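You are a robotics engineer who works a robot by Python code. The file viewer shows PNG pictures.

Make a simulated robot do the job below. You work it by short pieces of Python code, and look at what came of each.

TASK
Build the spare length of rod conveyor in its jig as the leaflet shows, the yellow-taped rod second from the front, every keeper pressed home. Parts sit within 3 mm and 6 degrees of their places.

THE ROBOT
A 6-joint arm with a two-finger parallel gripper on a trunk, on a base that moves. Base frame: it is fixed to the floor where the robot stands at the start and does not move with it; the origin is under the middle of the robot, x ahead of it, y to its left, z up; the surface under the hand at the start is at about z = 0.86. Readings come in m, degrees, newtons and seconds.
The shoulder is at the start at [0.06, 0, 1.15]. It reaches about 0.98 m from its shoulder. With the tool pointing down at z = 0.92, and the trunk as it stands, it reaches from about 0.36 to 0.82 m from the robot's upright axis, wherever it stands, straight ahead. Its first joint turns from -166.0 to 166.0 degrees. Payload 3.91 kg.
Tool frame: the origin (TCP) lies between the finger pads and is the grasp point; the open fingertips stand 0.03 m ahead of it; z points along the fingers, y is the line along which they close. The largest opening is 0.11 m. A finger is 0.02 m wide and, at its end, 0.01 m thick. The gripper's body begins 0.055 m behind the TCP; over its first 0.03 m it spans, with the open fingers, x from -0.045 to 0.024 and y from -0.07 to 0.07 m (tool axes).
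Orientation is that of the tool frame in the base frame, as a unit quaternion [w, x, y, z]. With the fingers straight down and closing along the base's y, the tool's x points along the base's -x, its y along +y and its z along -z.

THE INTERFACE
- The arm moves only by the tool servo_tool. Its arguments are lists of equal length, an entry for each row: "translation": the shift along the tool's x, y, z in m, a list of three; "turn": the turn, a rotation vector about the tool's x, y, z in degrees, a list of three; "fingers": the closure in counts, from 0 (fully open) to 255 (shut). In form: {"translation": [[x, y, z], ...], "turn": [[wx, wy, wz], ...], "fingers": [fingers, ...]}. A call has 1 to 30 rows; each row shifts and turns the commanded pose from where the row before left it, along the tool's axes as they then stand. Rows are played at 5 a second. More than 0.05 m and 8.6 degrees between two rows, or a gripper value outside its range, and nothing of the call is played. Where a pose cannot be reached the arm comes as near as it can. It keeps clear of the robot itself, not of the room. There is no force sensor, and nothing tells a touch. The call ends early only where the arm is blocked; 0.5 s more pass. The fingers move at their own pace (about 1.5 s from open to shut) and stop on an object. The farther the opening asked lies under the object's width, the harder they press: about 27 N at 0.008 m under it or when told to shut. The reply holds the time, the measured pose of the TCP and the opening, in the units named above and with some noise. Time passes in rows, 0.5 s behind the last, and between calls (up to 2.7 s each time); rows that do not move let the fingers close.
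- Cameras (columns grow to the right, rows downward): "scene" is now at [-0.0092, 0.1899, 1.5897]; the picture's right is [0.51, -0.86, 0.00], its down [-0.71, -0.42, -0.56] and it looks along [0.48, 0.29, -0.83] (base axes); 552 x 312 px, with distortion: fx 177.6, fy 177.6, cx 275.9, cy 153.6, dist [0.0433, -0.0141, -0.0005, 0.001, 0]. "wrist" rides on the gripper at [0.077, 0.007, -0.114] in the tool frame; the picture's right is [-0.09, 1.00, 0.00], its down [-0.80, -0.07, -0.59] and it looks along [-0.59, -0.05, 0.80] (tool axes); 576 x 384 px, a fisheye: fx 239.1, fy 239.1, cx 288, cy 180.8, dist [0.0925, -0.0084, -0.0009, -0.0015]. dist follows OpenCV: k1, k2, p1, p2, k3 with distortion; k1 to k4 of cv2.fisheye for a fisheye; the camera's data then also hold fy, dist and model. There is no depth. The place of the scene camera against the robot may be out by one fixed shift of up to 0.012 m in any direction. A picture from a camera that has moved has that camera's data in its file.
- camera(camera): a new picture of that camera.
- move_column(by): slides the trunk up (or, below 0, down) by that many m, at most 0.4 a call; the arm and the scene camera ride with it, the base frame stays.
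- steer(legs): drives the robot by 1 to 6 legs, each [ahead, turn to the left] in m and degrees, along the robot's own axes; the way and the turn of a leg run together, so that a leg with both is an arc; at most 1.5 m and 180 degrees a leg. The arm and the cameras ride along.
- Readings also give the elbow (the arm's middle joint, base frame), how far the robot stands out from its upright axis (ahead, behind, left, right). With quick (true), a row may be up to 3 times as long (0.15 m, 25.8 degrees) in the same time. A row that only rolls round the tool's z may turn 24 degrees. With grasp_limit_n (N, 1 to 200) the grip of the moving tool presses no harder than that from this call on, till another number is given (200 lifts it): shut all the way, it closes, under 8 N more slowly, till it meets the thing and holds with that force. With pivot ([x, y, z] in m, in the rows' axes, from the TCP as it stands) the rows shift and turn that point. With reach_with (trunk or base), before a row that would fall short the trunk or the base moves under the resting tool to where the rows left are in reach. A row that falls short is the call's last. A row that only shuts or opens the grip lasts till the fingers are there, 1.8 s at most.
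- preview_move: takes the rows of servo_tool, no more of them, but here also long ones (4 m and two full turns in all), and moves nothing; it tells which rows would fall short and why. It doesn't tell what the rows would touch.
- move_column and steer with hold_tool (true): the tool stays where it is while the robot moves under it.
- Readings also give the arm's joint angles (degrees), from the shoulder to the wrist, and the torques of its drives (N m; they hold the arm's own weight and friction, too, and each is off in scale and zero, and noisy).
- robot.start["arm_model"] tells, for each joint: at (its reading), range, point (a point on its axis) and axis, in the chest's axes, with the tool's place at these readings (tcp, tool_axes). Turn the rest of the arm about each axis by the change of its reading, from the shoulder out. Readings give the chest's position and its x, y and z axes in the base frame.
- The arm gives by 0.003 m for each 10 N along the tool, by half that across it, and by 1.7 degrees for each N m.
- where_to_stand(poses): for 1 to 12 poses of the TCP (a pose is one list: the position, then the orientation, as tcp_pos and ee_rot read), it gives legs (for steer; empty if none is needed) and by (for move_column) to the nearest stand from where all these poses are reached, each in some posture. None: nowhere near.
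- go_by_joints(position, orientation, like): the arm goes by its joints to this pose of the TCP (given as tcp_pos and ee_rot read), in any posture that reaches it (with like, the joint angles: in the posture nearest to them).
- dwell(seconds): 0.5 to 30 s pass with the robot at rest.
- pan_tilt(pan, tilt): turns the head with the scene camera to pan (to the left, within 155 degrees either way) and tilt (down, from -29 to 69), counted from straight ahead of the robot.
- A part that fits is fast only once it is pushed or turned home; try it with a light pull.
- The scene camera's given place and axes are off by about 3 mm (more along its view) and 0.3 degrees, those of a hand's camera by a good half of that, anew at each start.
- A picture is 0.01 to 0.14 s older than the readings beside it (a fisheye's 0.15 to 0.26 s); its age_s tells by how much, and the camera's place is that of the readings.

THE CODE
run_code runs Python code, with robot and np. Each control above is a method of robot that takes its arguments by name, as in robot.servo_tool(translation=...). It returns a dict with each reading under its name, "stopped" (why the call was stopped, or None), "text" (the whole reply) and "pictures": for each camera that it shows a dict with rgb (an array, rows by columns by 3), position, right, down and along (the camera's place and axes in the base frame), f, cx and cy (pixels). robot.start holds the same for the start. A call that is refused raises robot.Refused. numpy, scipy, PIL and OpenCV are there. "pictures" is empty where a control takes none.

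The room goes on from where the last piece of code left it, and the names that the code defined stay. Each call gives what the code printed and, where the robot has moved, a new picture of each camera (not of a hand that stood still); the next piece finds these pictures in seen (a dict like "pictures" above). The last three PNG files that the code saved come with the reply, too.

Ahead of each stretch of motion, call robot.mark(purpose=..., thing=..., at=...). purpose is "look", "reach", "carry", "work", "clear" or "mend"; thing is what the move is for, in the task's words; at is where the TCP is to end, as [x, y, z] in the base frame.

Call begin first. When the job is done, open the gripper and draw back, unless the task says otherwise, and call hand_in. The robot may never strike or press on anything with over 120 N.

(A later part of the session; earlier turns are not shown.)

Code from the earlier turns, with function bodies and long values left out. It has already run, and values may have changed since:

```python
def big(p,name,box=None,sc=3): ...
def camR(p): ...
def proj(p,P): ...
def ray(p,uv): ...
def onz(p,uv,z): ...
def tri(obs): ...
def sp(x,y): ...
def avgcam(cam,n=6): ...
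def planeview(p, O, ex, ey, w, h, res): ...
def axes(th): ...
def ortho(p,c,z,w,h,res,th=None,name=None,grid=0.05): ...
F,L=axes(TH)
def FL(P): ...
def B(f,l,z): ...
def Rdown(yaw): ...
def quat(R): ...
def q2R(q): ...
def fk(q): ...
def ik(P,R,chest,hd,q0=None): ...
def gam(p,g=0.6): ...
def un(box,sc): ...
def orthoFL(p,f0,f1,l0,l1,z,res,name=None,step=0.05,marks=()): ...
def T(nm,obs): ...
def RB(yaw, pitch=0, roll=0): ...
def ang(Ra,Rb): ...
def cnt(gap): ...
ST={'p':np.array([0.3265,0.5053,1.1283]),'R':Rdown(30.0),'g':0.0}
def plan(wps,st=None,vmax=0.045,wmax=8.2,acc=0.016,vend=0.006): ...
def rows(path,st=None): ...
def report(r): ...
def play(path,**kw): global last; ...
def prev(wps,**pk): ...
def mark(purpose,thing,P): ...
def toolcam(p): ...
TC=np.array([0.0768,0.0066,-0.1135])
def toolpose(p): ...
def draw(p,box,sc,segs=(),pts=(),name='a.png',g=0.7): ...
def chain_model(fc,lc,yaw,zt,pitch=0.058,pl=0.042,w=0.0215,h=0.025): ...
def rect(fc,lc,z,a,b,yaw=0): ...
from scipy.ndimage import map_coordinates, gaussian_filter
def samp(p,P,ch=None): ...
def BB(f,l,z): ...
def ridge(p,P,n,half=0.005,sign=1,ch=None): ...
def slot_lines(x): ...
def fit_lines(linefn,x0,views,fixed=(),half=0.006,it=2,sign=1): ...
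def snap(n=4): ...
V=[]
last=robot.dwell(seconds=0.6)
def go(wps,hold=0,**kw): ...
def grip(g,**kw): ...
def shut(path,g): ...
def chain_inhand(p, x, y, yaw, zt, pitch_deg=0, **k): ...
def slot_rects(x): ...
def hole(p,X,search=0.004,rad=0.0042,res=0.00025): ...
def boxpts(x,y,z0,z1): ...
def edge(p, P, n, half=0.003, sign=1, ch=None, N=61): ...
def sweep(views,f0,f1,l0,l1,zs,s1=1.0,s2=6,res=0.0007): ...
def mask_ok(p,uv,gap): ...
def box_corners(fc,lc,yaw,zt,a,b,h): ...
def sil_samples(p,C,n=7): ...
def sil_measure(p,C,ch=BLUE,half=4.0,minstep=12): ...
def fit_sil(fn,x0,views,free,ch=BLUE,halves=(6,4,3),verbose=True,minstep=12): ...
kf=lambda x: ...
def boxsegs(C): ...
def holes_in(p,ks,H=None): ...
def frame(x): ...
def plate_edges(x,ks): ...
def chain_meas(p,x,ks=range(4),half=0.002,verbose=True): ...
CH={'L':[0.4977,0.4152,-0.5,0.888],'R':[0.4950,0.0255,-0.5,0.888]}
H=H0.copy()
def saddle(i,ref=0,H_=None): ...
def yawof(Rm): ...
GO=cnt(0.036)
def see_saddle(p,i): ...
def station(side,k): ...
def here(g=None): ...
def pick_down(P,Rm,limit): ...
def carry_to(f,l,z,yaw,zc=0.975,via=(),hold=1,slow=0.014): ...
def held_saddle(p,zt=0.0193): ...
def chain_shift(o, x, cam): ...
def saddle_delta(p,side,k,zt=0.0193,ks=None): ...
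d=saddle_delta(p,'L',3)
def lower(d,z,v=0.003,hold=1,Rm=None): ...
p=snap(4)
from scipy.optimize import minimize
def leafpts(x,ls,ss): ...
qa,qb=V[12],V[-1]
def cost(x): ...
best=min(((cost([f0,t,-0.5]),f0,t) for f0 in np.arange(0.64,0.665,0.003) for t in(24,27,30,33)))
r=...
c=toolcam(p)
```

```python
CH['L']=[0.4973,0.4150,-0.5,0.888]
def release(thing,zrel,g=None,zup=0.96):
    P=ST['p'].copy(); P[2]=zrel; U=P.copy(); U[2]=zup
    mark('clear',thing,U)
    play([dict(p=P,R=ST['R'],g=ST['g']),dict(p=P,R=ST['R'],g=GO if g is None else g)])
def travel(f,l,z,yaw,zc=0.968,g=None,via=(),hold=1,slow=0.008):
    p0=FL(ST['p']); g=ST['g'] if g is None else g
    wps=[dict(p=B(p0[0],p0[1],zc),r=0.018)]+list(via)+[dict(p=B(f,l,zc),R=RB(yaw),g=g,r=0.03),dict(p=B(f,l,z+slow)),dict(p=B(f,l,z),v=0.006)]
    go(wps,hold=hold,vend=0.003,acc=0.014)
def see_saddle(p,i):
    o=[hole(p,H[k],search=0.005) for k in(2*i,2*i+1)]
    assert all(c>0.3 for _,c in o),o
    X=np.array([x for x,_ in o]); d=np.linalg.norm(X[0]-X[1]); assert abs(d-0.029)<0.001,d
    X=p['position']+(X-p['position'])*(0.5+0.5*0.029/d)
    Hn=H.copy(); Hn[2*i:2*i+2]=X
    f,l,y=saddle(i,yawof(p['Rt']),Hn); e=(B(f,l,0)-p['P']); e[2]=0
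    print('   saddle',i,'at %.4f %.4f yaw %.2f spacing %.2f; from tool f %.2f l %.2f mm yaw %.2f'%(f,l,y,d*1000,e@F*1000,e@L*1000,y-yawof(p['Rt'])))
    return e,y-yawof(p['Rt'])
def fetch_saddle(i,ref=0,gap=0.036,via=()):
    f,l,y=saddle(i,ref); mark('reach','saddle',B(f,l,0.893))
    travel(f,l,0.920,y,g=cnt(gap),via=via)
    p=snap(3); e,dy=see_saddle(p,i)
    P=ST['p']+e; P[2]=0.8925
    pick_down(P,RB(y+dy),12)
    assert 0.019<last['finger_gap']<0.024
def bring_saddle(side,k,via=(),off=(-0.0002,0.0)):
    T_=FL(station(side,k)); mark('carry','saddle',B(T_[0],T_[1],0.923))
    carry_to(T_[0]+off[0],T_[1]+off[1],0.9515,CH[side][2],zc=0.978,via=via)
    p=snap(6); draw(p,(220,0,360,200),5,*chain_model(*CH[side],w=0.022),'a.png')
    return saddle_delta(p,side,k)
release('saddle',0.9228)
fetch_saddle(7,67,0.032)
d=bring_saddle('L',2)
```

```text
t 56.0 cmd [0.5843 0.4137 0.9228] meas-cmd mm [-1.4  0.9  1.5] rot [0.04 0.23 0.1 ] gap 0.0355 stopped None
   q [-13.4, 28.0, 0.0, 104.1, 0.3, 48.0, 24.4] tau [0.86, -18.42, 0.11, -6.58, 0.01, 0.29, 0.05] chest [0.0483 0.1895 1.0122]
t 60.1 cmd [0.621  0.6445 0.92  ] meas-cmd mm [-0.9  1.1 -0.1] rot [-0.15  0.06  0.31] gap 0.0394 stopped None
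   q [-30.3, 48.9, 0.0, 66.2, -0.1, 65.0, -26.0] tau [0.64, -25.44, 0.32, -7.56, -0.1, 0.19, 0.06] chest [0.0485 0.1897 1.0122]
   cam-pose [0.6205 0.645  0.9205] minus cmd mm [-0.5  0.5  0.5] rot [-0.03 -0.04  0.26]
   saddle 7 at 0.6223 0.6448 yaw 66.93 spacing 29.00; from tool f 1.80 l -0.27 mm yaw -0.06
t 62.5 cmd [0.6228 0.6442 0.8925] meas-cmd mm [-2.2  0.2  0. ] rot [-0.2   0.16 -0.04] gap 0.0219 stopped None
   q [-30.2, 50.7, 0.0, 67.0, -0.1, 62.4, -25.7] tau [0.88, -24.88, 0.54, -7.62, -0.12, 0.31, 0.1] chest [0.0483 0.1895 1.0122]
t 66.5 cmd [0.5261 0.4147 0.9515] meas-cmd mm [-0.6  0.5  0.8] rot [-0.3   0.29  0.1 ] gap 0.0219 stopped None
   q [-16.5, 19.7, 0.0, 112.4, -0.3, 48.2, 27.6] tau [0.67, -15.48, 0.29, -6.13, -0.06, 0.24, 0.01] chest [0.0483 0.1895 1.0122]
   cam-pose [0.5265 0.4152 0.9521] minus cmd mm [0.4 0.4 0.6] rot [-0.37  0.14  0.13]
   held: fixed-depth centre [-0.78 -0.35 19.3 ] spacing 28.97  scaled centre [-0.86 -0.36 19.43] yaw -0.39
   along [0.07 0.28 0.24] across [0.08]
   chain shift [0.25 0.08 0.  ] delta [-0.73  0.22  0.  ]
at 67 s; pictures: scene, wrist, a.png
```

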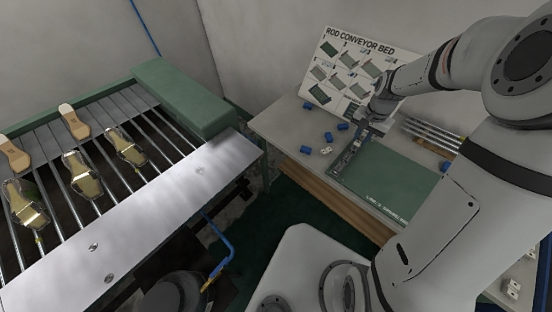

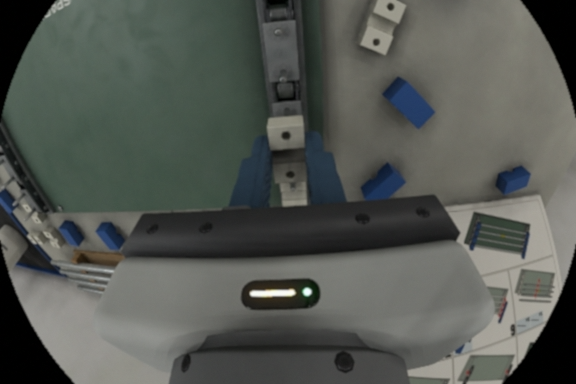

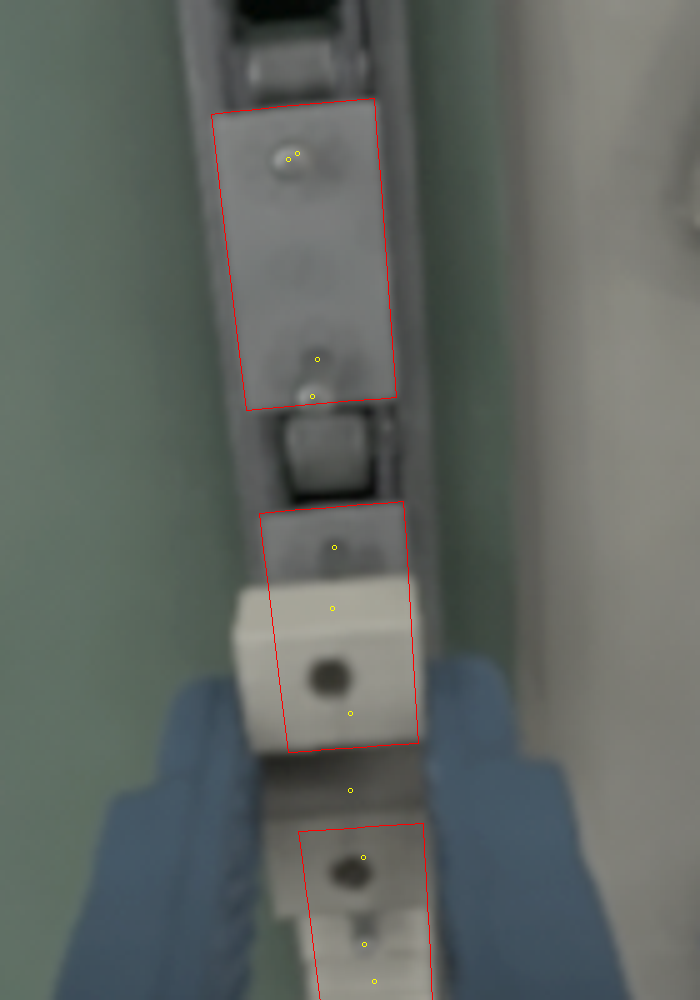

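```python
_plan=plan
def plan(wps,st=None,**k):
    st=st or ST; path=_plan(wps,st=st,**k); gs=[st['g']]+[w['g'] for w in wps if 'g' in w]
    if len(set(gs))>1:   # one step of the fingers, not a ramp
        for d in path:
            if abs(d['g']-gs[0])>1e-6: d['g']=gs[-1]
    return path
def seat_saddle(d):
    assert np.linalg.norm(d)<0.003
    lower(d,0.939,v=0.004,hold=0)
    p=snap(2); Q,Qs=held_saddle(p); ez=p['P'][2]-ST['p'][2]
    if ez>0.0022 or abs(Qs.mean(0)[2]-0.019)>0.002:
        draw(p,(220,0,360,200),5,name='b.png'); raise RuntimeError('saddle did not enter')
    go([dict(p=np.r_[ST['p'][:2],0.921],v=0.008)],hold=0,vend=0.002)
    p=snap(2); draw(p,(220,0,360,200),5,name='b.png')
    assert p['P'][2]<0.9255
seat_saddle(d)
release('saddle',0.9225)
fetch_saddle(6,0)
d=bring_saddle('L',1)
```

```text
t 67.6 cmd [0.5254 0.415  0.939 ] meas-cmd mm [0.2 1.2 0.2] rot [-0.3   0.29  0.1 ] gap 0.0219 stopped None
   q [-16.7, 20.6, 0.0, 113.2, -0.3, 46.4, 27.8] tau [0.46, -16.02, 0.39, -6.01, -0.15, 0.25, 0.06] chest [0.0484 0.1896 1.0122]
   cam-pose [0.5243 0.4156 0.9392] minus cmd mm [-1.1  0.7  0.2] rot [-0.38  0.12  0.11]
   held: fixed-depth centre [-0.77 -0.36 19.3 ] spacing 28.93  scaled centre [-0.95 -0.38 19.6 ] yaw -0.36
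t 68.7 cmd [0.5254 0.415  0.921 ] meas-cmd mm [-0.6 -0.4  1.2] rot [-0.21  0.15  0.1 ] gap 0.0219 stopped None
   q [-16.6, 22.1, 0.0, 114.0, -0.2, 44.1, 27.6] tau [0.61, -13.79, 0.0, -4.25, 0.05, 0.12, 0.03] chest [0.0481 0.1895 1.0123]
   cam-pose [0.5252 0.416  0.9249] minus cmd mm [-0.2  1.   3.9] rot [-0.26  0.07  0.22]
t 69.6 cmd [0.5254 0.415  0.9225] meas-cmd mm [ 0.3  0.7 -0.2] rot [-0.19  0.27  0.1 ] gap 0.0357 stopped None
   q [-16.6, 22.2, 0.0, 114.1, -0.2, 43.9, 27.6] tau [0.59, -16.39, 0.35, -5.92, -0.07, 0.29, 0.08] chest [0.0483 0.1895 1.0122]
t 71.5 cmd [0.4532 0.4926 0.92  ] meas-cmd mm [-1.6  1.   1.5] rot [-0.17  0.19  0.04] gap 0.0357 stopped None
   q [-29.8, 20.4, 0.0, 117.4, -0.1, 42.3, 62.0] tau [0.84, -15.57, 0.27, -5.99, 0.02, 0.2, -0.01] chest [0.0483 0.1896 1.0122]
   cam-pose [0.453  0.4946 0.921 ] minus cmd mm [-0.2  2.   1. ] rot [-0.21  0.02  0.07]
   saddle 6 at 0.4519 0.4938 yaw -21.53 spacing 28.12; from tool f -1.10 l -0.82 mm yaw -0.10
t 73.7 cmd [0.4521 0.4918 0.8925] meas-cmd mm [ 0.7  1.1 -0.9] rot [-0.17  0.19  0.14] gap 0.0219 stopped None
   q [-29.7, 23.2, 0.0, 118.6, -0.1, 38.4, 61.9] tau [1.0, -15.37, 0.31, -5.66, -0.12, 0.21, 0.05] chest [0.0483 0.1895 1.0122]
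t 76.2 cmd [0.4681 0.4153 0.9515] meas-cmd mm [-2.1 -0.2 -1.6] rot [ 0.04  0.23 -0.01] gap 0.0216 stopped None
   q [-20.1, 13.6, 0.0, 121.7, 0.3, 44.9, 30.9] tau [0.33, -13.58, -0.06, -6.13, -0.1, 0.22, 0.1] chest [0.0483 0.1896 1.0122]
   cam-pose [0.4667 0.4141 0.9524] minus cmd mm [-1.4 -1.1  0.9] rot [ 0.06  0.15 -0.01]
   held: fixed-depth centre [-0.35 -0.4  19.3 ] spacing 28.97  scaled centre [-0.42 -0.41 19.43] yaw -0.34
   along [-0.71 -1.22 -1.14] across [-0.44]
   chain shift [-1.15 -0.43 -0.  ] delta [0.12 1.06 0.  ]
at 76 s; pictures: scene, wrist, b.png, a.png
```

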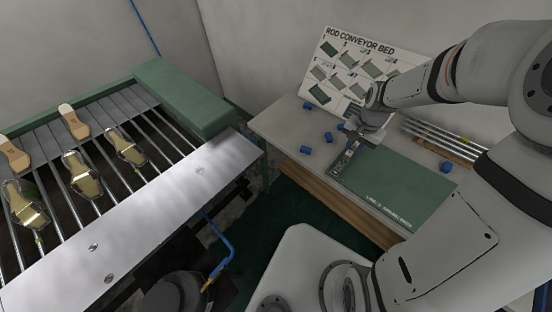

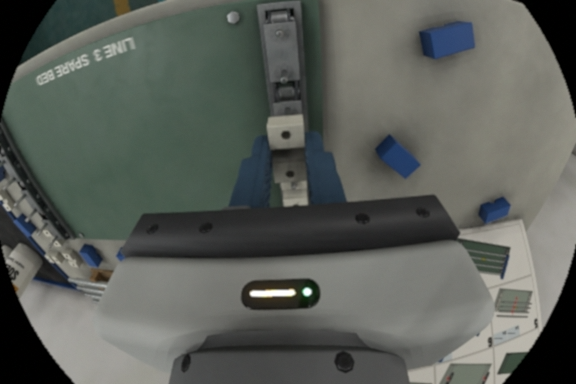

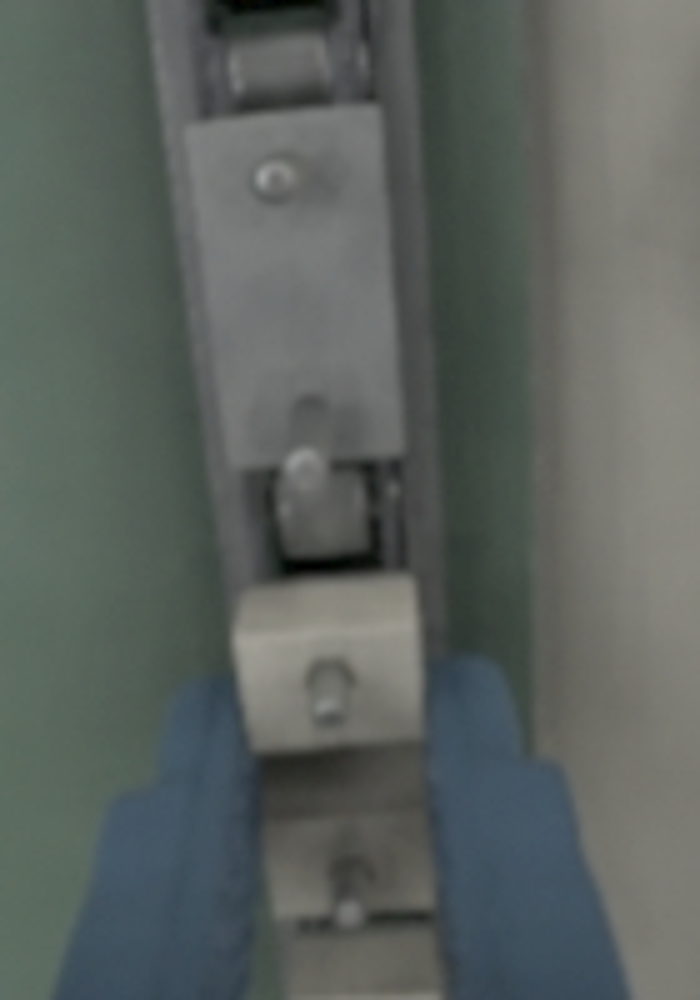

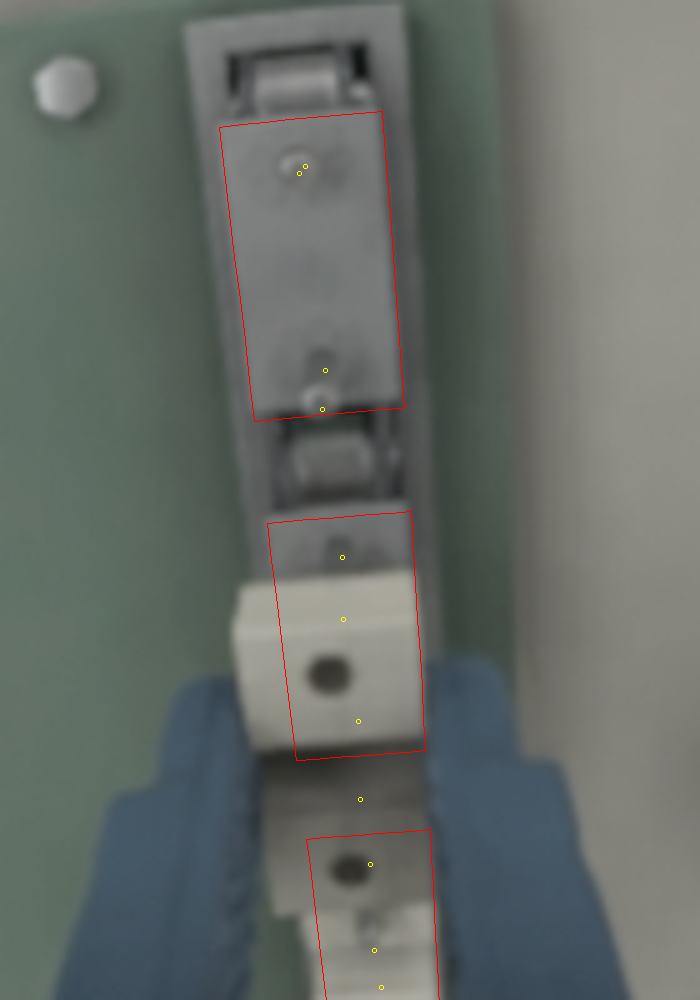

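```python
pL1=V[-1]
seat_saddle(d)
pL1s=V[-1]
release('saddle',0.9225)
fetch_saddle(4,0)
T_=FL(station('L',0)); mark('carry','saddle',B(T_[0],T_[1],0.923))
carry_to(T_[0]-0.0002,T_[1],0.9515,-0.5,zc=0.978)
p=snap(6); draw(p,(220,0,360,200),6,*chain_model(*CH['L'],w=0.022),'a.png')
Q,Qs=held_saddle(p)
```

```text
t 77.3 cmd [0.4682 0.4163 0.939 ] meas-cmd mm [-2.   1.  -0.3] rot [ 0.04  0.23 -0.01] gap 0.0216 stopped None
   q [-20.2, 14.9, 0.0, 122.2, 0.3, 43.1, 31.1] tau [0.38, -13.23, 0.29, -6.08, 0.04, 0.16, 0.01] chest [0.0483 0.1895 1.0122]
   cam-pose [0.4684 0.417  0.9405] minus cmd mm [0.1 0.7 1.5] rot [0.14 0.07 0.01]
   held: fixed-depth centre [-0.35 -0.42 19.3 ] spacing 28.94  scaled centre [-0.5  -0.44 19.56] yaw -0.19
t 78.2 cmd [0.4682 0.4163 0.921 ] meas-cmd mm [-0.8  0.1  1.8] rot [ 0.04  0.23 -0.01] gap 0.0217 stopped None
   q [-20.2, 16.7, 0.0, 122.9, 0.2, 40.6, 31.1] tau [0.51, -10.39, 0.25, -4.61, 0.0, 0.24, 0.04] chest [0.0478 0.1893 1.0124]
   cam-pose [0.4686 0.4166 0.9229] minus cmd mm [0.4 0.3 1.9] rot [ 0.11  0.13 -0.02]
t 78.9 cmd [0.4682 0.4163 0.9225] meas-cmd mm [-0.9 -0.1 -0.2] rot [-0.07  0.25 -0.01] gap 0.0358 stopped None
   q [-20.2, 16.7, 0.0, 122.9, 0.1, 40.5, 31.2] tau [1.0, -13.97, 0.39, -5.65, 0.05, 0.18, 0.05] chest [0.0483 0.1895 1.0121]
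t 82.7 cmd [ 0.3917 -0.0902  0.92  ] meas-cmd mm [ 0.9  0.8 -1.3] rot [-0.07  0.25  0.14] gap 0.0358 stopped None
   q [56.2, 15.6, 0.0, 125.2, -0.2, 39.3, -45.0] tau [0.41, -13.51, 0.21, -5.61, -0.13, 0.25, 0.1] chest [0.0482 0.1895 1.0122]
   cam-pose [ 0.3917 -0.0891  0.9198] minus cmd mm [ 0.   1.  -0.2] rot [0.03 0.2  0.21]
   saddle 4 at 0.3899 -0.0892 yaw -5.45 spacing 28.53; from tool f -1.82 l -0.07 mm yaw -5.01
t 85.0 cmd [ 0.3899 -0.0902  0.8925] meas-cmd mm [-0.4 -0.3 -1.1] rot [ 0.02  0.11 -0.19] gap 0.0218 stopped None
   q [56.5, 18.7, 0.0, 126.5, -0.2, 35.0, -39.9] tau [0.71, -13.59, 0.3, -5.18, -0.09, 0.24, 0.04] chest [0.0483 0.1894 1.0122]
t 89.4 cmd [0.4101 0.4158 0.9515] meas-cmd mm [-0.8 -0.8  1.4] rot [0.02 0.11 0.21] gap 0.0215 stopped None
   q [-24.9, 7.8, 0.0, 129.6, -0.1, 42.6, 35.8] tau [0.76, -10.29, 0.47, -6.08, -0.11, 0.32, 0.07] chest [0.0482 0.1896 1.0122]
   cam-pose [0.41   0.4147 0.9515] minus cmd mm [-0.1 -1.1  0. ] rot [-0.18  0.02  0.21]
   held: fixed-depth centre [-1.1  -0.36 19.3 ] spacing 28.90  scaled centre [-1.37 -0.38 19.75] yaw 0.38
at 89 s; pictures: scene, wrist, b.png, a.png
```

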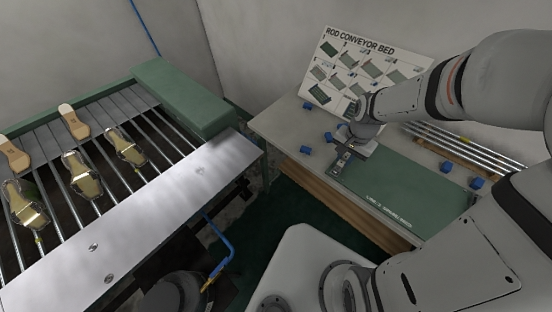

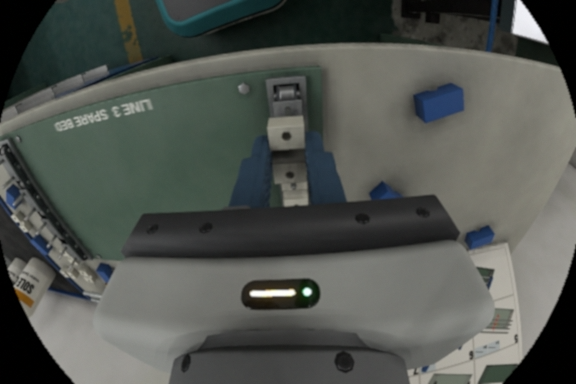

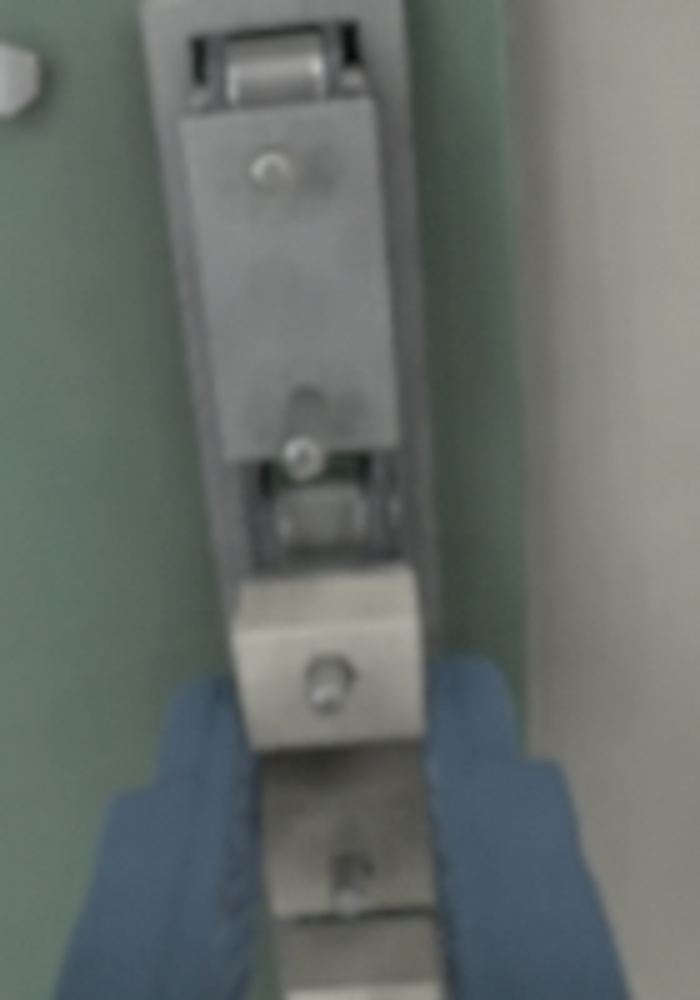

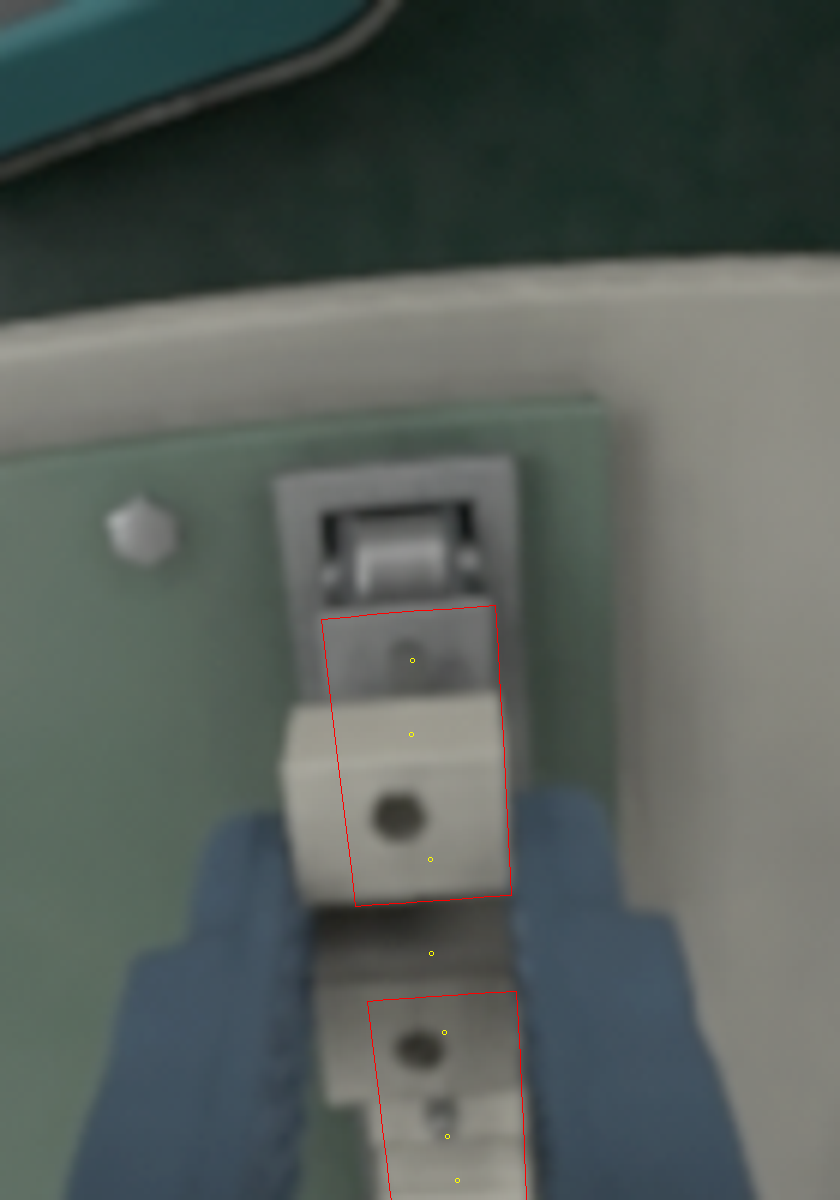

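```python
def rim_meas(p,side):
    C,ax,ay=frame(CH[side]); C=C.copy(); C[2]=0.8755; o=[]
    for P,n in ((C-ax*0.1235+np.linspace(-0.012,0.012,13)[:,None]*ay,-ax),
                (C+ay*0.0162+np.linspace(-0.12,-0.098,12)[:,None]*ax,ay),(C-ay*0.0162+np.linspace(-0.12,-0.098,12)[:,None]*ax,-ay)):
        d,st=edge(p,P,n,0.003,-1); o.append(np.median(d))
    return np.array([-o[0],(o[1]-o[2])/2,o[1]+o[2]])
def front_delta(p,side,pref):
    o=chain_meas(pref,CH[side],ks=(0,1),verbose=False); sh=chain_shift(o,CH[side],pref['position']); C,ax,ay=frame(CH[side])
    a,b=rim_meas(pref,side),rim_meas(p,side); print('   rim ref',(a*1000).round(2),'now',(b*1000).round(2))
    sh=sh+ax*(b-a)[0]+ay*(b-a)[1]
    p['held']=boxpts(0.022,0.0115,0.019,0.035)
    o=chain_meas(p,CH[side],ks=(0,),verbose=False); print('   near edge says along',[round((d-0.0017*(P-p['position'])@ax/(p['position'][2]-P[2]))*-1000,2) for t,P,n,s_,d in o if t==(0,'e',-1)])
    s_=[]
    for sg in(1,-1):
        P=station(side,0)+ay*sg*0.011+np.linspace(-0.0195,-0.012,8)[:,None]*ax; d,st=edge(p,P,ay*sg,0.0018,-1); s_.append(np.median(d)*sg)
    print('   plate sides say across',np.round(np.array(s_)*1000,2))
    Q,Qs=held_saddle(p); c=(Q.mean(0)+Qs.mean(0))/2; c[2]=0.0335
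    d=station(side,0)+sh-(p['P']+p['Rt']@c); d[2]=0
    print('   chain shift',(FL(sh)*1000).round(2),'delta',(FL(d)*1000).round(2)); return d
d=front_delta(p,'L',pL1)
```

```text
along [-0.71 -1.22 -1.14] across [-0.44]
   rim ref [-0.14 -0.04 -1.39] now [-0.77 -0.76 -1.32]
   near edge says along [np.float64(-0.62)]
   plate sides say across [-0.81 -0.62]
   held: fixed-depth centre [-1.1  -0.36 19.3 ] spacing 28.90  scaled centre [-1.37 -0.38 19.75] yaw 0.38
   chain shift [-1.79 -1.15 -0.  ] delta [-2.75  0.4   0.  ]
at 89 s; pictures: none, as the robot has not moved
```

```python
d=B(-0.00166,0.0008,0)
seat_saddle(d)
release('saddle',0.9225)
CH['R']=[0.4950,0.0258,-0.5,0.888]
fetch_saddle(5,0)
d=bring_saddle('R',3)
```

```text
t 90.6 cmd [0.4084 0.4166 0.939 ] meas-cmd mm [ 0.4 -0.3 -1.1] rot [0.   0.   0.21] gap 0.0215 stopped None
   q [-25.1, 9.1, 0.0, 130.5, -0.2, 40.4, 36.2] tau [0.11, -10.57, 0.05, -4.88, 0.18, 0.82, 0.0] chest [0.0484 0.1895 1.0122]
   cam-pose [0.409  0.4165 0.9385] minus cmd mm [ 0.6 -0.1 -0.5] rot [-0.19 -0.15  0.24]
   held: fixed-depth centre [-1.15 -0.36 19.3 ] spacing 28.92  scaled centre [-1.38 -0.38 19.69] yaw 0.33
t 91.5 cmd [0.4084 0.4166 0.921 ] meas-cmd mm [ 0.6 -0.2  1.3] rot [0.   0.   0.21] gap 0.0217 stopped None
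   q [-25.2, 11.0, 0.0, 131.4, -0.2, 37.6, 36.3] tau [-0.59, -9.38, 0.14, -3.02, 0.38, 0.96, 0.04] chest [0.0483 0.1893 1.0123]
   cam-pose [0.4078 0.4178 0.9227] minus cmd mm [-0.6  1.2  1.7] rot [-0.02 -0.02  0.1 ]
t 92.2 cmd [0.4084 0.4166 0.9225] meas-cmd mm [-1.4  0.2 -0.9] rot [0.02 0.11 0.21] gap 0.0357 stopped None
   q [-25.3, 11.0, 0.0, 131.5, -0.2, 37.5, 36.3] tau [1.01, -11.06, 0.14, -5.8, -0.03, 0.29, 0.04] chest [0.0483 0.1895 1.0122]
t 96.2 cmd [ 0.5296 -0.1137  0.92  ] meas-cmd mm [ 0.7 -0.1 -0.5] rot [0.   0.   0.34] gap 0.0357 stopped None
   q [47.3, 28.9, 0.0, 103.1, 0.0, 48.0, -41.8] tau [0.58, -19.34, 0.38, -6.18, -0.08, 0.26, 0.1] chest [0.0484 0.1893 1.0122]
   cam-pose [ 0.5299 -0.1141  0.9201] minus cmd mm [ 0.3 -0.4  0.1] rot [ 0.07 -0.06  0.3 ]
   saddle 5 at 0.5287 -0.1159 yaw 5.17 spacing 28.38; from tool f -1.28 l -1.78 mm yaw 0.01
t 98.3 cmd [ 0.5283 -0.1155  0.8925] meas-cmd mm [ 0.6  2.  -0.4] rot [0.   0.   0.33] gap 0.0217 stopped None
   q [47.5, 31.3, 0.0, 104.2, 0.0, 44.5, -42.0] tau [0.8, -19.38, 0.43, -5.89, -0.08, 0.29, 0.07] chest [0.0483 0.1894 1.0122]
t 101.0 cmd [0.5818 0.025  0.9515] meas-cmd mm [0.4 0.9 0.1] rot [0.02 0.11 0.21] gap 0.0218 stopped None
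   q [31.0, 23.8, 0.0, 105.8, -0.1, 50.4, -20.0] tau [0.46, -17.6, 0.06, -6.71, -0.05, 0.24, 0.06] chest [0.0484 0.1894 1.0122]
   cam-pose [0.5829 0.0253 0.9519] minus cmd mm [1.1 0.3 0.4] rot [-0.05  0.04  0.07]
   held: fixed-depth centre [-1.49 -0.61 19.3 ] spacing 29.21  scaled centre [-0.93 -0.56 18.36] yaw 0.25
   along [1.38 0.27 0.77] across [0.64]
   chain shift [0.77 0.63 0.  ] delta [-1.35  0.99  0.  ]
at 101 s; pictures: scene, wrist, b.png, a.png
```

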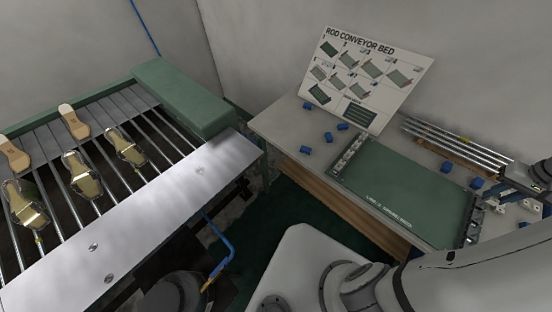

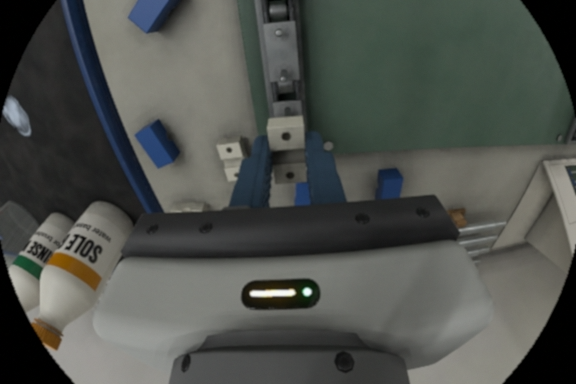

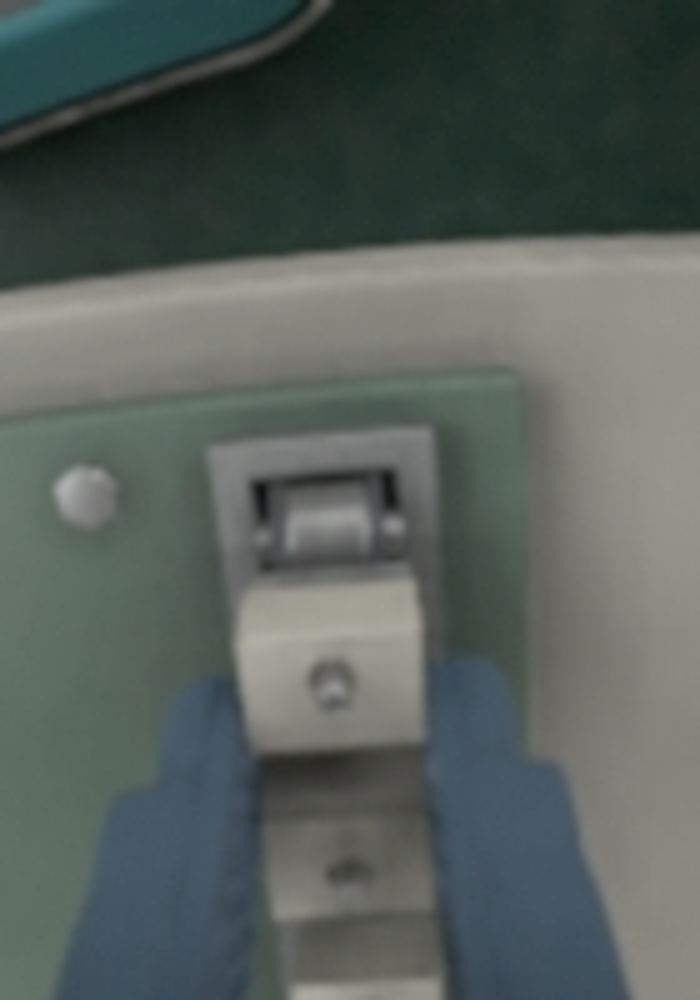

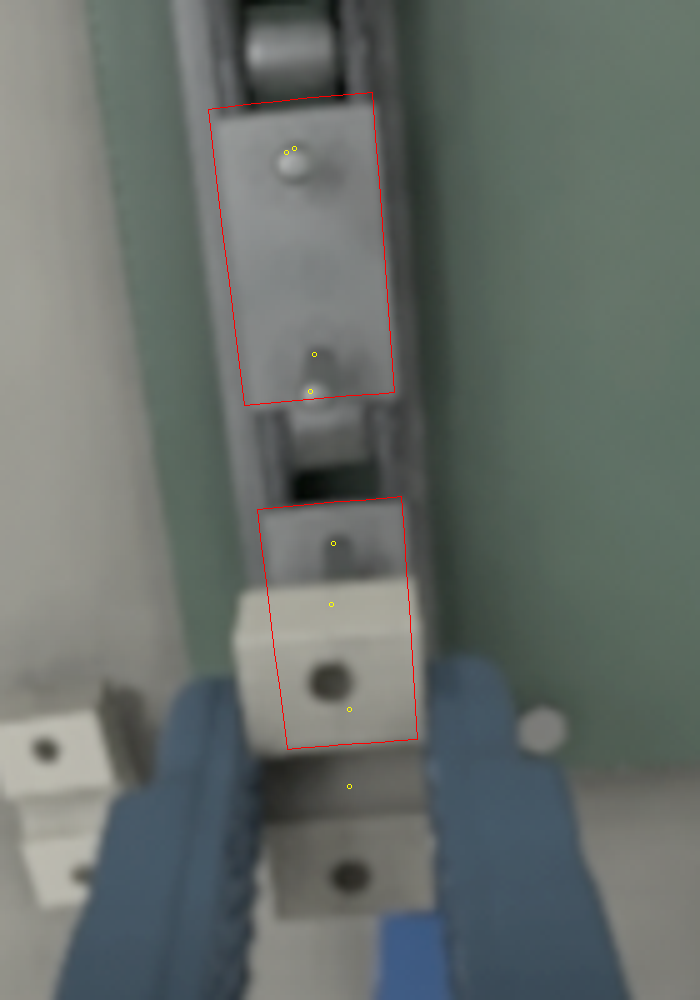

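```python
def chain_shift(o,x,cam):
    C,ax,ay=frame(x); a=[];S_=[];b={}
    for tag,P,n,stp,d in o:
        if stp<12: continue
        if tag[1]=='e':
            s_=(P-cam)@ax/(cam[2]-P[2]); bias=0.0017*max(0,-tag[2]*s_)
            a.append((d-bias)*tag[2]); S_.append(s_)
        else: b.setdefault(tag[0],{})[tag[2]]=d*tag[2]
    bb=[(v[1]+v[-1])/2 for v in b.values() if len(v)==2]
    A=np.r_[np.c_[np.ones(len(a)),S_]/0.25,[[0,1/1.2]]]; sol=np.linalg.lstsq(A,np.r_[np.array(a)*1000/0.25,0],rcond=None)[0]
    print('   along',np.round(np.array(a)*1000,2),'->',sol.round(2),'across',np.round(np.array(bb)*1000,2))
    return sol[0]/1000*ax+np.mean(bb)*ay
p=V[-1]; p['held']=None
d=saddle_delta(p,'R',3)
for k,X in holes_in(p,(2,)).items(): print(k,(FL(X-H[k])*1000).round(1))
seat_saddle(d)
release('saddle',0.9225,g=cnt(0.034))
fetch_saddle(1,0,0.034)
d=bring_saddle('R',2)
```

```text
held: fixed-depth centre [-1.49 -0.61 19.3 ] spacing 29.21  scaled centre [-0.93 -0.56 18.36] yaw 0.25
   along [1.38 0.27 0.77] -> [ 1.04 -1.38] across [0.64]
   chain shift [1.05 0.63 0.  ] delta [-1.07  0.99  0.  ]
2 [0.1 3.1 0. ]
t 102.2 cmd [0.5807 0.026  0.939 ] meas-cmd mm [ 0.2  0.6 -1.2] rot [-0.09  0.13  0.21] gap 0.0218 stopped None
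   q [30.9, 24.7, 0.0, 106.7, -0.1, 48.7, -19.8] tau [0.77, -17.52, 0.07, -6.88, 0.05, 0.38, 0.01] chest [0.0485 0.1895 1.0122]
   cam-pose [0.581  0.0251 0.9385] minus cmd mm [ 0.2 -1.  -0.5] rot [-0.1   0.2   0.14]
   held: fixed-depth centre [-1.51 -0.59 19.3 ] spacing 29.14  scaled centre [-1.13 -0.55 18.65] yaw 0.29
t 103.0 cmd [0.5807 0.026  0.921 ] meas-cmd mm [-0.3 -0.2  0.6] rot [-0.11  0.02  0.21] gap 0.0219 stopped None
   q [30.9, 26.1, 0.0, 107.4, -0.1, 46.5, -19.9] tau [0.58, -15.02, 0.45, -4.92, -0.05, 0.48, 0.06] chest [0.048  0.1895 1.0123]
   cam-pose [0.5806 0.0253 0.9236] minus cmd mm [-0.1 -0.8  2.6] rot [-0.06  0.03  0.07]
t 103.7 cmd [0.5807 0.026  0.9225] meas-cmd mm [-0.3  0.7  0.5] rot [0.   0.   0.21] gap 0.0339 stopped None
   q [30.8, 26.0, 0.0, 107.6, -0.1, 46.4, -19.8] tau [0.36, -17.02, 0.24, -6.24, -0.06, 0.26, 0.11] chest [0.0483 0.1894 1.0122]
t 105.6 cmd [ 0.6199 -0.0348  0.92  ] meas-cmd mm [-1.3  1.1 -1.4] rot [0.02 0.11 0.01] gap 0.0339 stopped None
   q [35.3, 33.2, 0.0, 95.6, 0.0, 51.3, -26.6] tau [0.7, -20.45, 0.37, -6.55, -0.11, 0.21, 0.05] chest [0.0482 0.1895 1.0122]
   cam-pose [ 0.6198 -0.0344  0.9201] minus cmd mm [-0.1  0.4  0.1] rot [-0.   -0.05  0.02]
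   saddle 1 at 0.6204 -0.0335 yaw 1.77 spacing 28.98; from tool f 0.66 l 0.87 mm yaw -0.16
t 107.6 cmd [ 0.6206 -0.0339  0.8925] meas-cmd mm [-0.4  0.7 -0.5] rot [0.02 0.11 0.17] gap 0.0218 stopped None
   q [35.2, 35.5, 0.0, 96.5, 0.0, 48.1, -26.5] tau [0.62, -20.25, 0.46, -6.45, -0.07, 0.26, 0.09] chest [0.0482 0.1895 1.0122]
t 110.2 cmd [0.5238 0.0255 0.9515] meas-cmd mm [-0.3  1.2 -0.5] rot [-0.02 -0.11  0.1 ] gap 0.0219 stopped None
   q [33.4, 17.4, 0.0, 116.1, 0.1, 46.4, -22.5] tau [0.45, -14.57, 0.19, -6.29, -0.09, 0.2, 0.09] chest [0.0483 0.1894 1.0122]
   cam-pose [0.5247 0.0264 0.9513] minus cmd mm [ 0.9  0.9 -0.2] rot [ 0.11 -0.19  0.02]
   held: fixed-depth centre [-0.78 -0.58 19.3 ] spacing 29.34  scaled centre [ 0.12 -0.49 17.77] yaw 0.22
   along [0.55 0.05 0.05] -> [ 0.38 -0.93] across [0.48]
   chain shift [0.38 0.48 0.  ] delta [-0.78  0.1   0.  ]
at 110 s; pictures: scene, wrist, b.png, a.png
```

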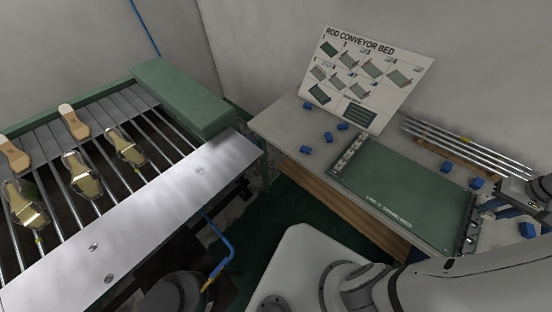

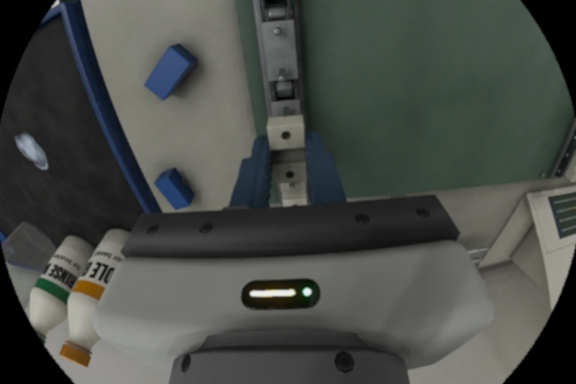

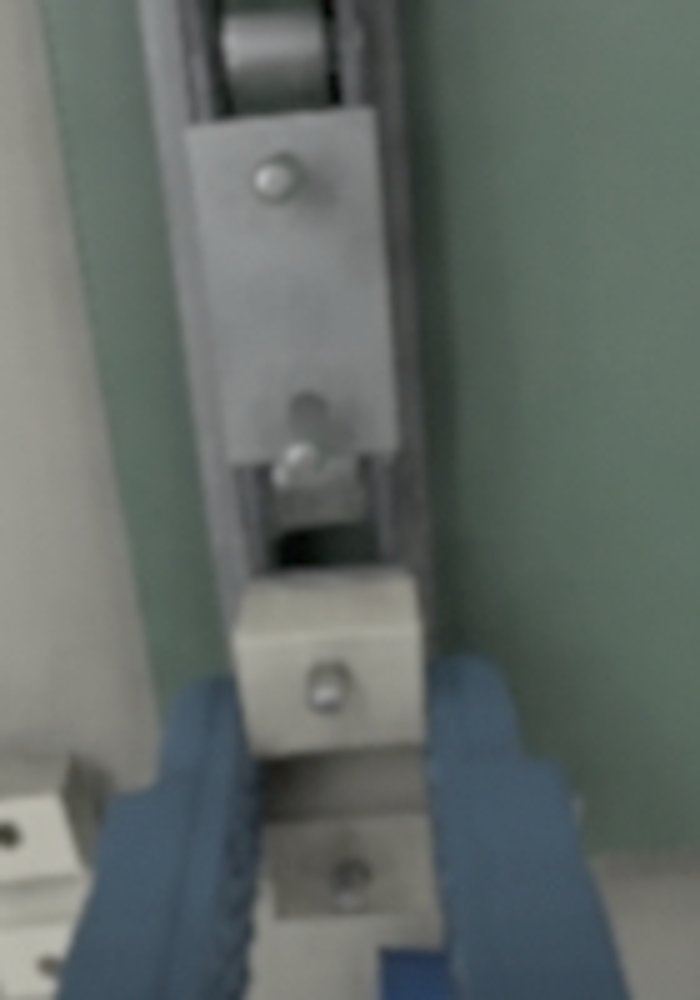

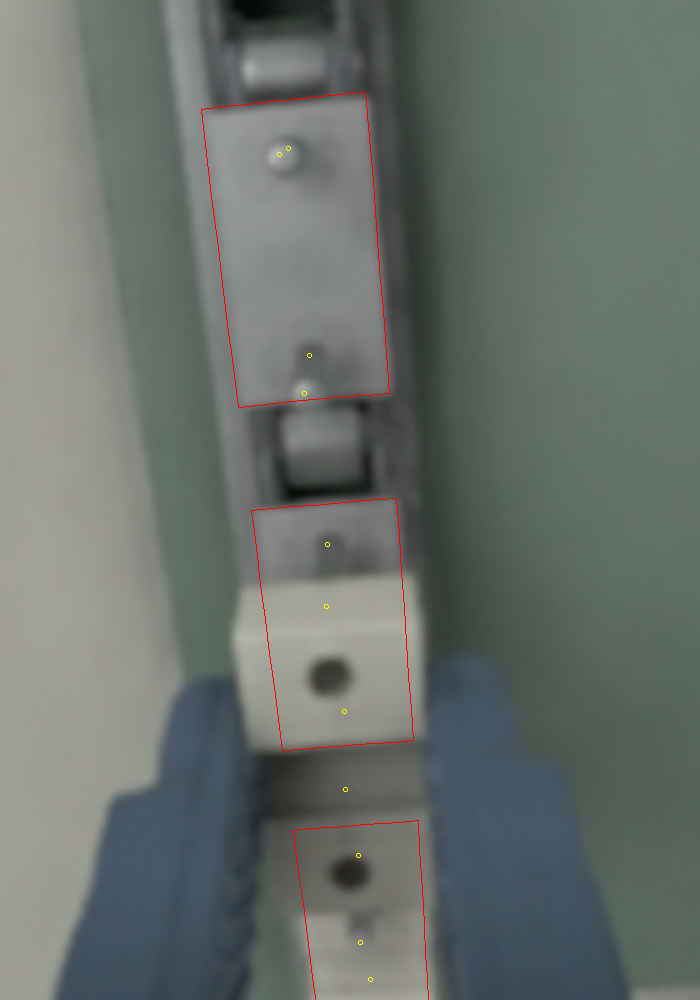

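```python
seat_saddle(d)
release('saddle',0.9225,g=cnt(0.034))
H[4:8]+=B(0.0005,0.0012,0)
fetch_saddle(2,0,0.034)
pRods=V[-1]
d=bring_saddle('R',1)
```

```text
t 111.3 cmd [0.523  0.0256 0.939 ] meas-cmd mm [-1.9 -0.5  0.2] rot [-0.02 -0.11  0.1 ] gap 0.0219 stopped None
   q [33.5, 18.3, 0.0, 116.9, 0.1, 44.6, -22.6] tau [1.35, -14.52, 0.37, -6.3, -0.13, 0.2, 0.04] chest [0.0483 0.1895 1.0122]
   cam-pose [0.5226 0.0258 0.9386] minus cmd mm [-0.4  0.1 -0.4] rot [ 0.02 -0.23  0.08]
   held: fixed-depth centre [-0.79 -0.57 19.3 ] spacing 29.31  scaled centre [ 0.04 -0.49 17.87] yaw 0.12
t 112.3 cmd [0.523  0.0256 0.921 ] meas-cmd mm [-0.6  1.8  1.5] rot [-0.02 -0.11  0.1 ] gap 0.022 stopped None
   q [33.5, 20.0, 0.0, 117.6, 0.1, 42.3, -22.6] tau [0.48, -12.26, 0.44, -4.31, -0.12, 0.05, 0.09] chest [0.0479 0.1896 1.0123]
   cam-pose [0.5229 0.0258 0.9226] minus cmd mm [-0.1  0.1  1.6] rot [ 0.01 -0.14  0.05]
t 113.4 cmd [0.523  0.0256 0.9225] meas-cmd mm [-0.6  1.9 -0.3] rot [-0.02 -0.11  0.1 ] gap 0.0338 stopped None
   q [33.5, 20.0, 0.0, 117.6, 0.1, 42.3, -22.5] tau [0.57, -15.37, 0.4, -6.13, -0.09, 0.25, 0.06] chest [0.0483 0.1894 1.0122]
t 116.0 cmd [ 0.6847 -0.038   0.92  ] meas-cmd mm [-0.5  0.7 -1.4] rot [0.17 0.19 0.34] gap 0.0338 stopped None
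   q [33.1, 41.0, 0.0, 81.2, 0.2, 58.0, -12.5] tau [0.57, -23.24, 0.05, -6.94, -0.09, 0.19, 0.1] chest [0.0482 0.1896 1.0122]
   cam-pose [ 0.6847 -0.037   0.9195] minus cmd mm [ 0.   1.1 -0.5] rot [0.15 0.06 0.31]
   saddle 2 at 0.6846 -0.0373 yaw -11.08 spacing 29.22; from tool f -0.15 l -0.38 mm yaw -0.94
t 118.0 cmd [ 0.6846 -0.0384  0.8925] meas-cmd mm [-0.3  0.7 -0.9] rot [0.31 0.27 0.25] gap 0.0218 stopped None
   q [33.1, 43.0, 0.0, 82.1, 0.1, 55.1, -11.5] tau [0.67, -23.05, 0.2, -6.84, -0.12, 0.21, 0.09] chest [0.0483 0.1895 1.0122]
t 121.1 cmd [0.4658 0.0261 0.9515] meas-cmd mm [-1.1 -0.5 -1.1] rot [ 0.15  0.21 -0.14] gap 0.0216 stopped None
   q [36.8, 11.3, 0.0, 124.9, 0.2, 44.0, -25.8] tau [0.63, -12.75, 0.28, -6.16, -0.05, 0.27, 0.07] chest [0.0484 0.1894 1.0122]
   cam-pose [0.4657 0.0251 0.9517] minus cmd mm [-0.1 -0.9  0.2] rot [ 0.13  0.12 -0.01]
   held: fixed-depth centre [-0.99 -0.56 19.3 ] spacing 29.30  scaled centre [-0.2  -0.49 17.96] yaw 0.01
   along [-0.56 -1.43 -1.23] -> [-0.84 -1.37] across [-0.69]
   chain shift [-0.85 -0.68 -0.  ] delta [-1.04  0.71  0.  ]
at 121 s; pictures: scene, wrist, b.png, a.png
```

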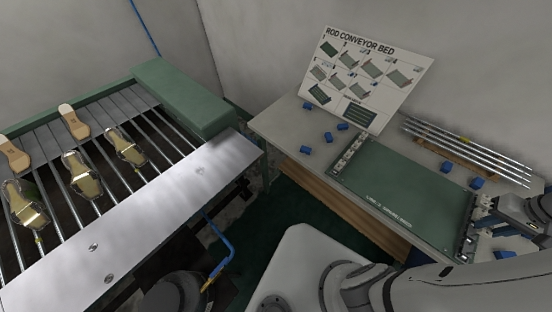

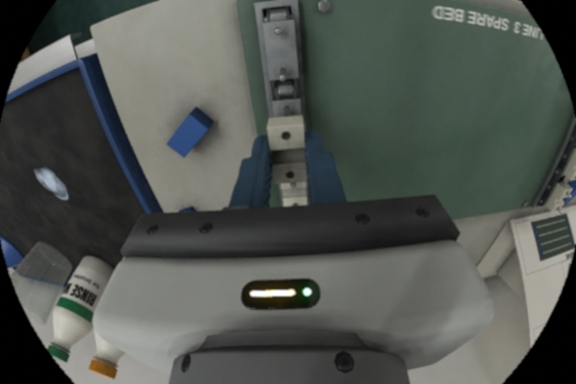

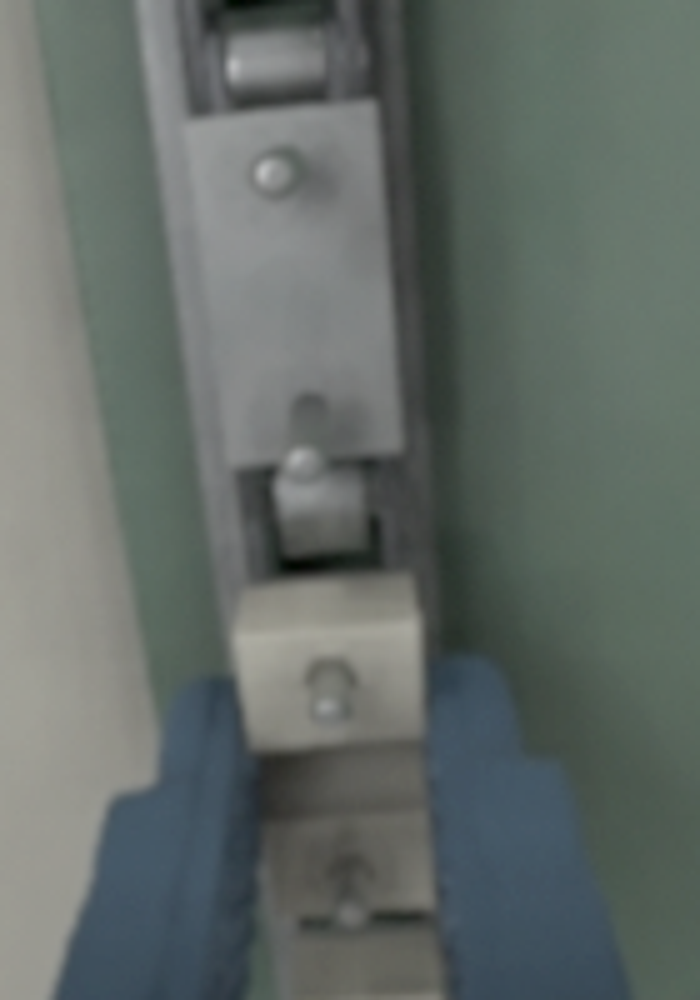

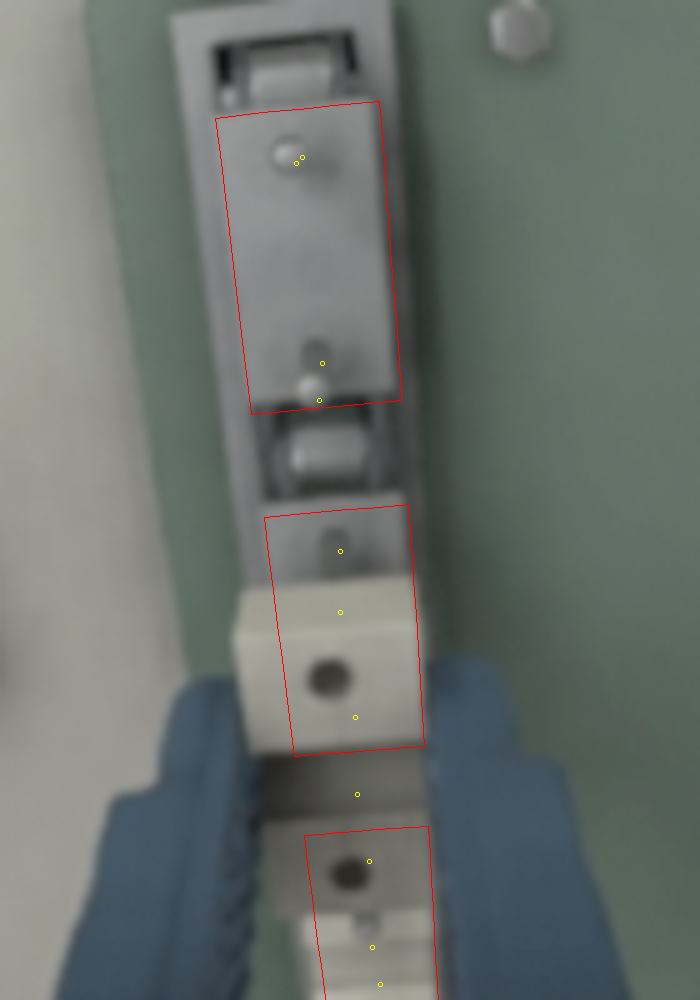

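```python
pR1=V[-1]
seat_saddle(d)
big(pRods,'a.png',None,2.4)
for k,X in holes_in(pRods,(6,7)).items(): print(k,(FL(X-H[k])*1000).round(1)); H[k]=X
print(saddle(3,-90))
```

```text
t 122.3 cmd [0.4648 0.0268 0.939 ] meas-cmd mm [-0.2  0.  -0.8] rot [ 0.13  0.09 -0.14] gap 0.0216 stopped None
   q [36.7, 12.4, 0.0, 125.9, 0.2, 41.9, -25.7] tau [0.81, -12.56, 0.12, -5.77, -0.03, 0.2, 0.02] chest [0.0482 0.1895 1.0122]
   cam-pose [0.4648 0.027  0.9398] minus cmd mm [0.  0.3 0.8] rot [ 0.21  0.14 -0.1 ]
   held: fixed-depth centre [-1.   -0.55 19.3 ] spacing 29.23  scaled centre [-0.38 -0.5  18.25] yaw 0.01
t 123.2 cmd [0.4648 0.0268 0.921 ] meas-cmd mm [-0.6 -0.   2. ] rot [ 0.13  0.09 -0.14] gap 0.0217 stopped None
   q [36.6, 14.1, 0.0, 126.8, 0.0, 39.2, -25.6] tau [-0.18, -12.09, -0.05, -4.0, -0.02, 0.64, 0.14] chest [0.0481 0.1894 1.0123]
   cam-pose [0.4641 0.0266 0.9223] minus cmd mm [-0.6 -0.2  1.3] rot [ 0.01 -0.03 -0.02]
6 [ 1.  -0.3  0. ]
(np.float64(0.690032257269581), np.float64(-0.10724359141812356), np.float64(-89.67267515700752))
at 123 s; pictures: scene, wrist, b.png, a.png
```

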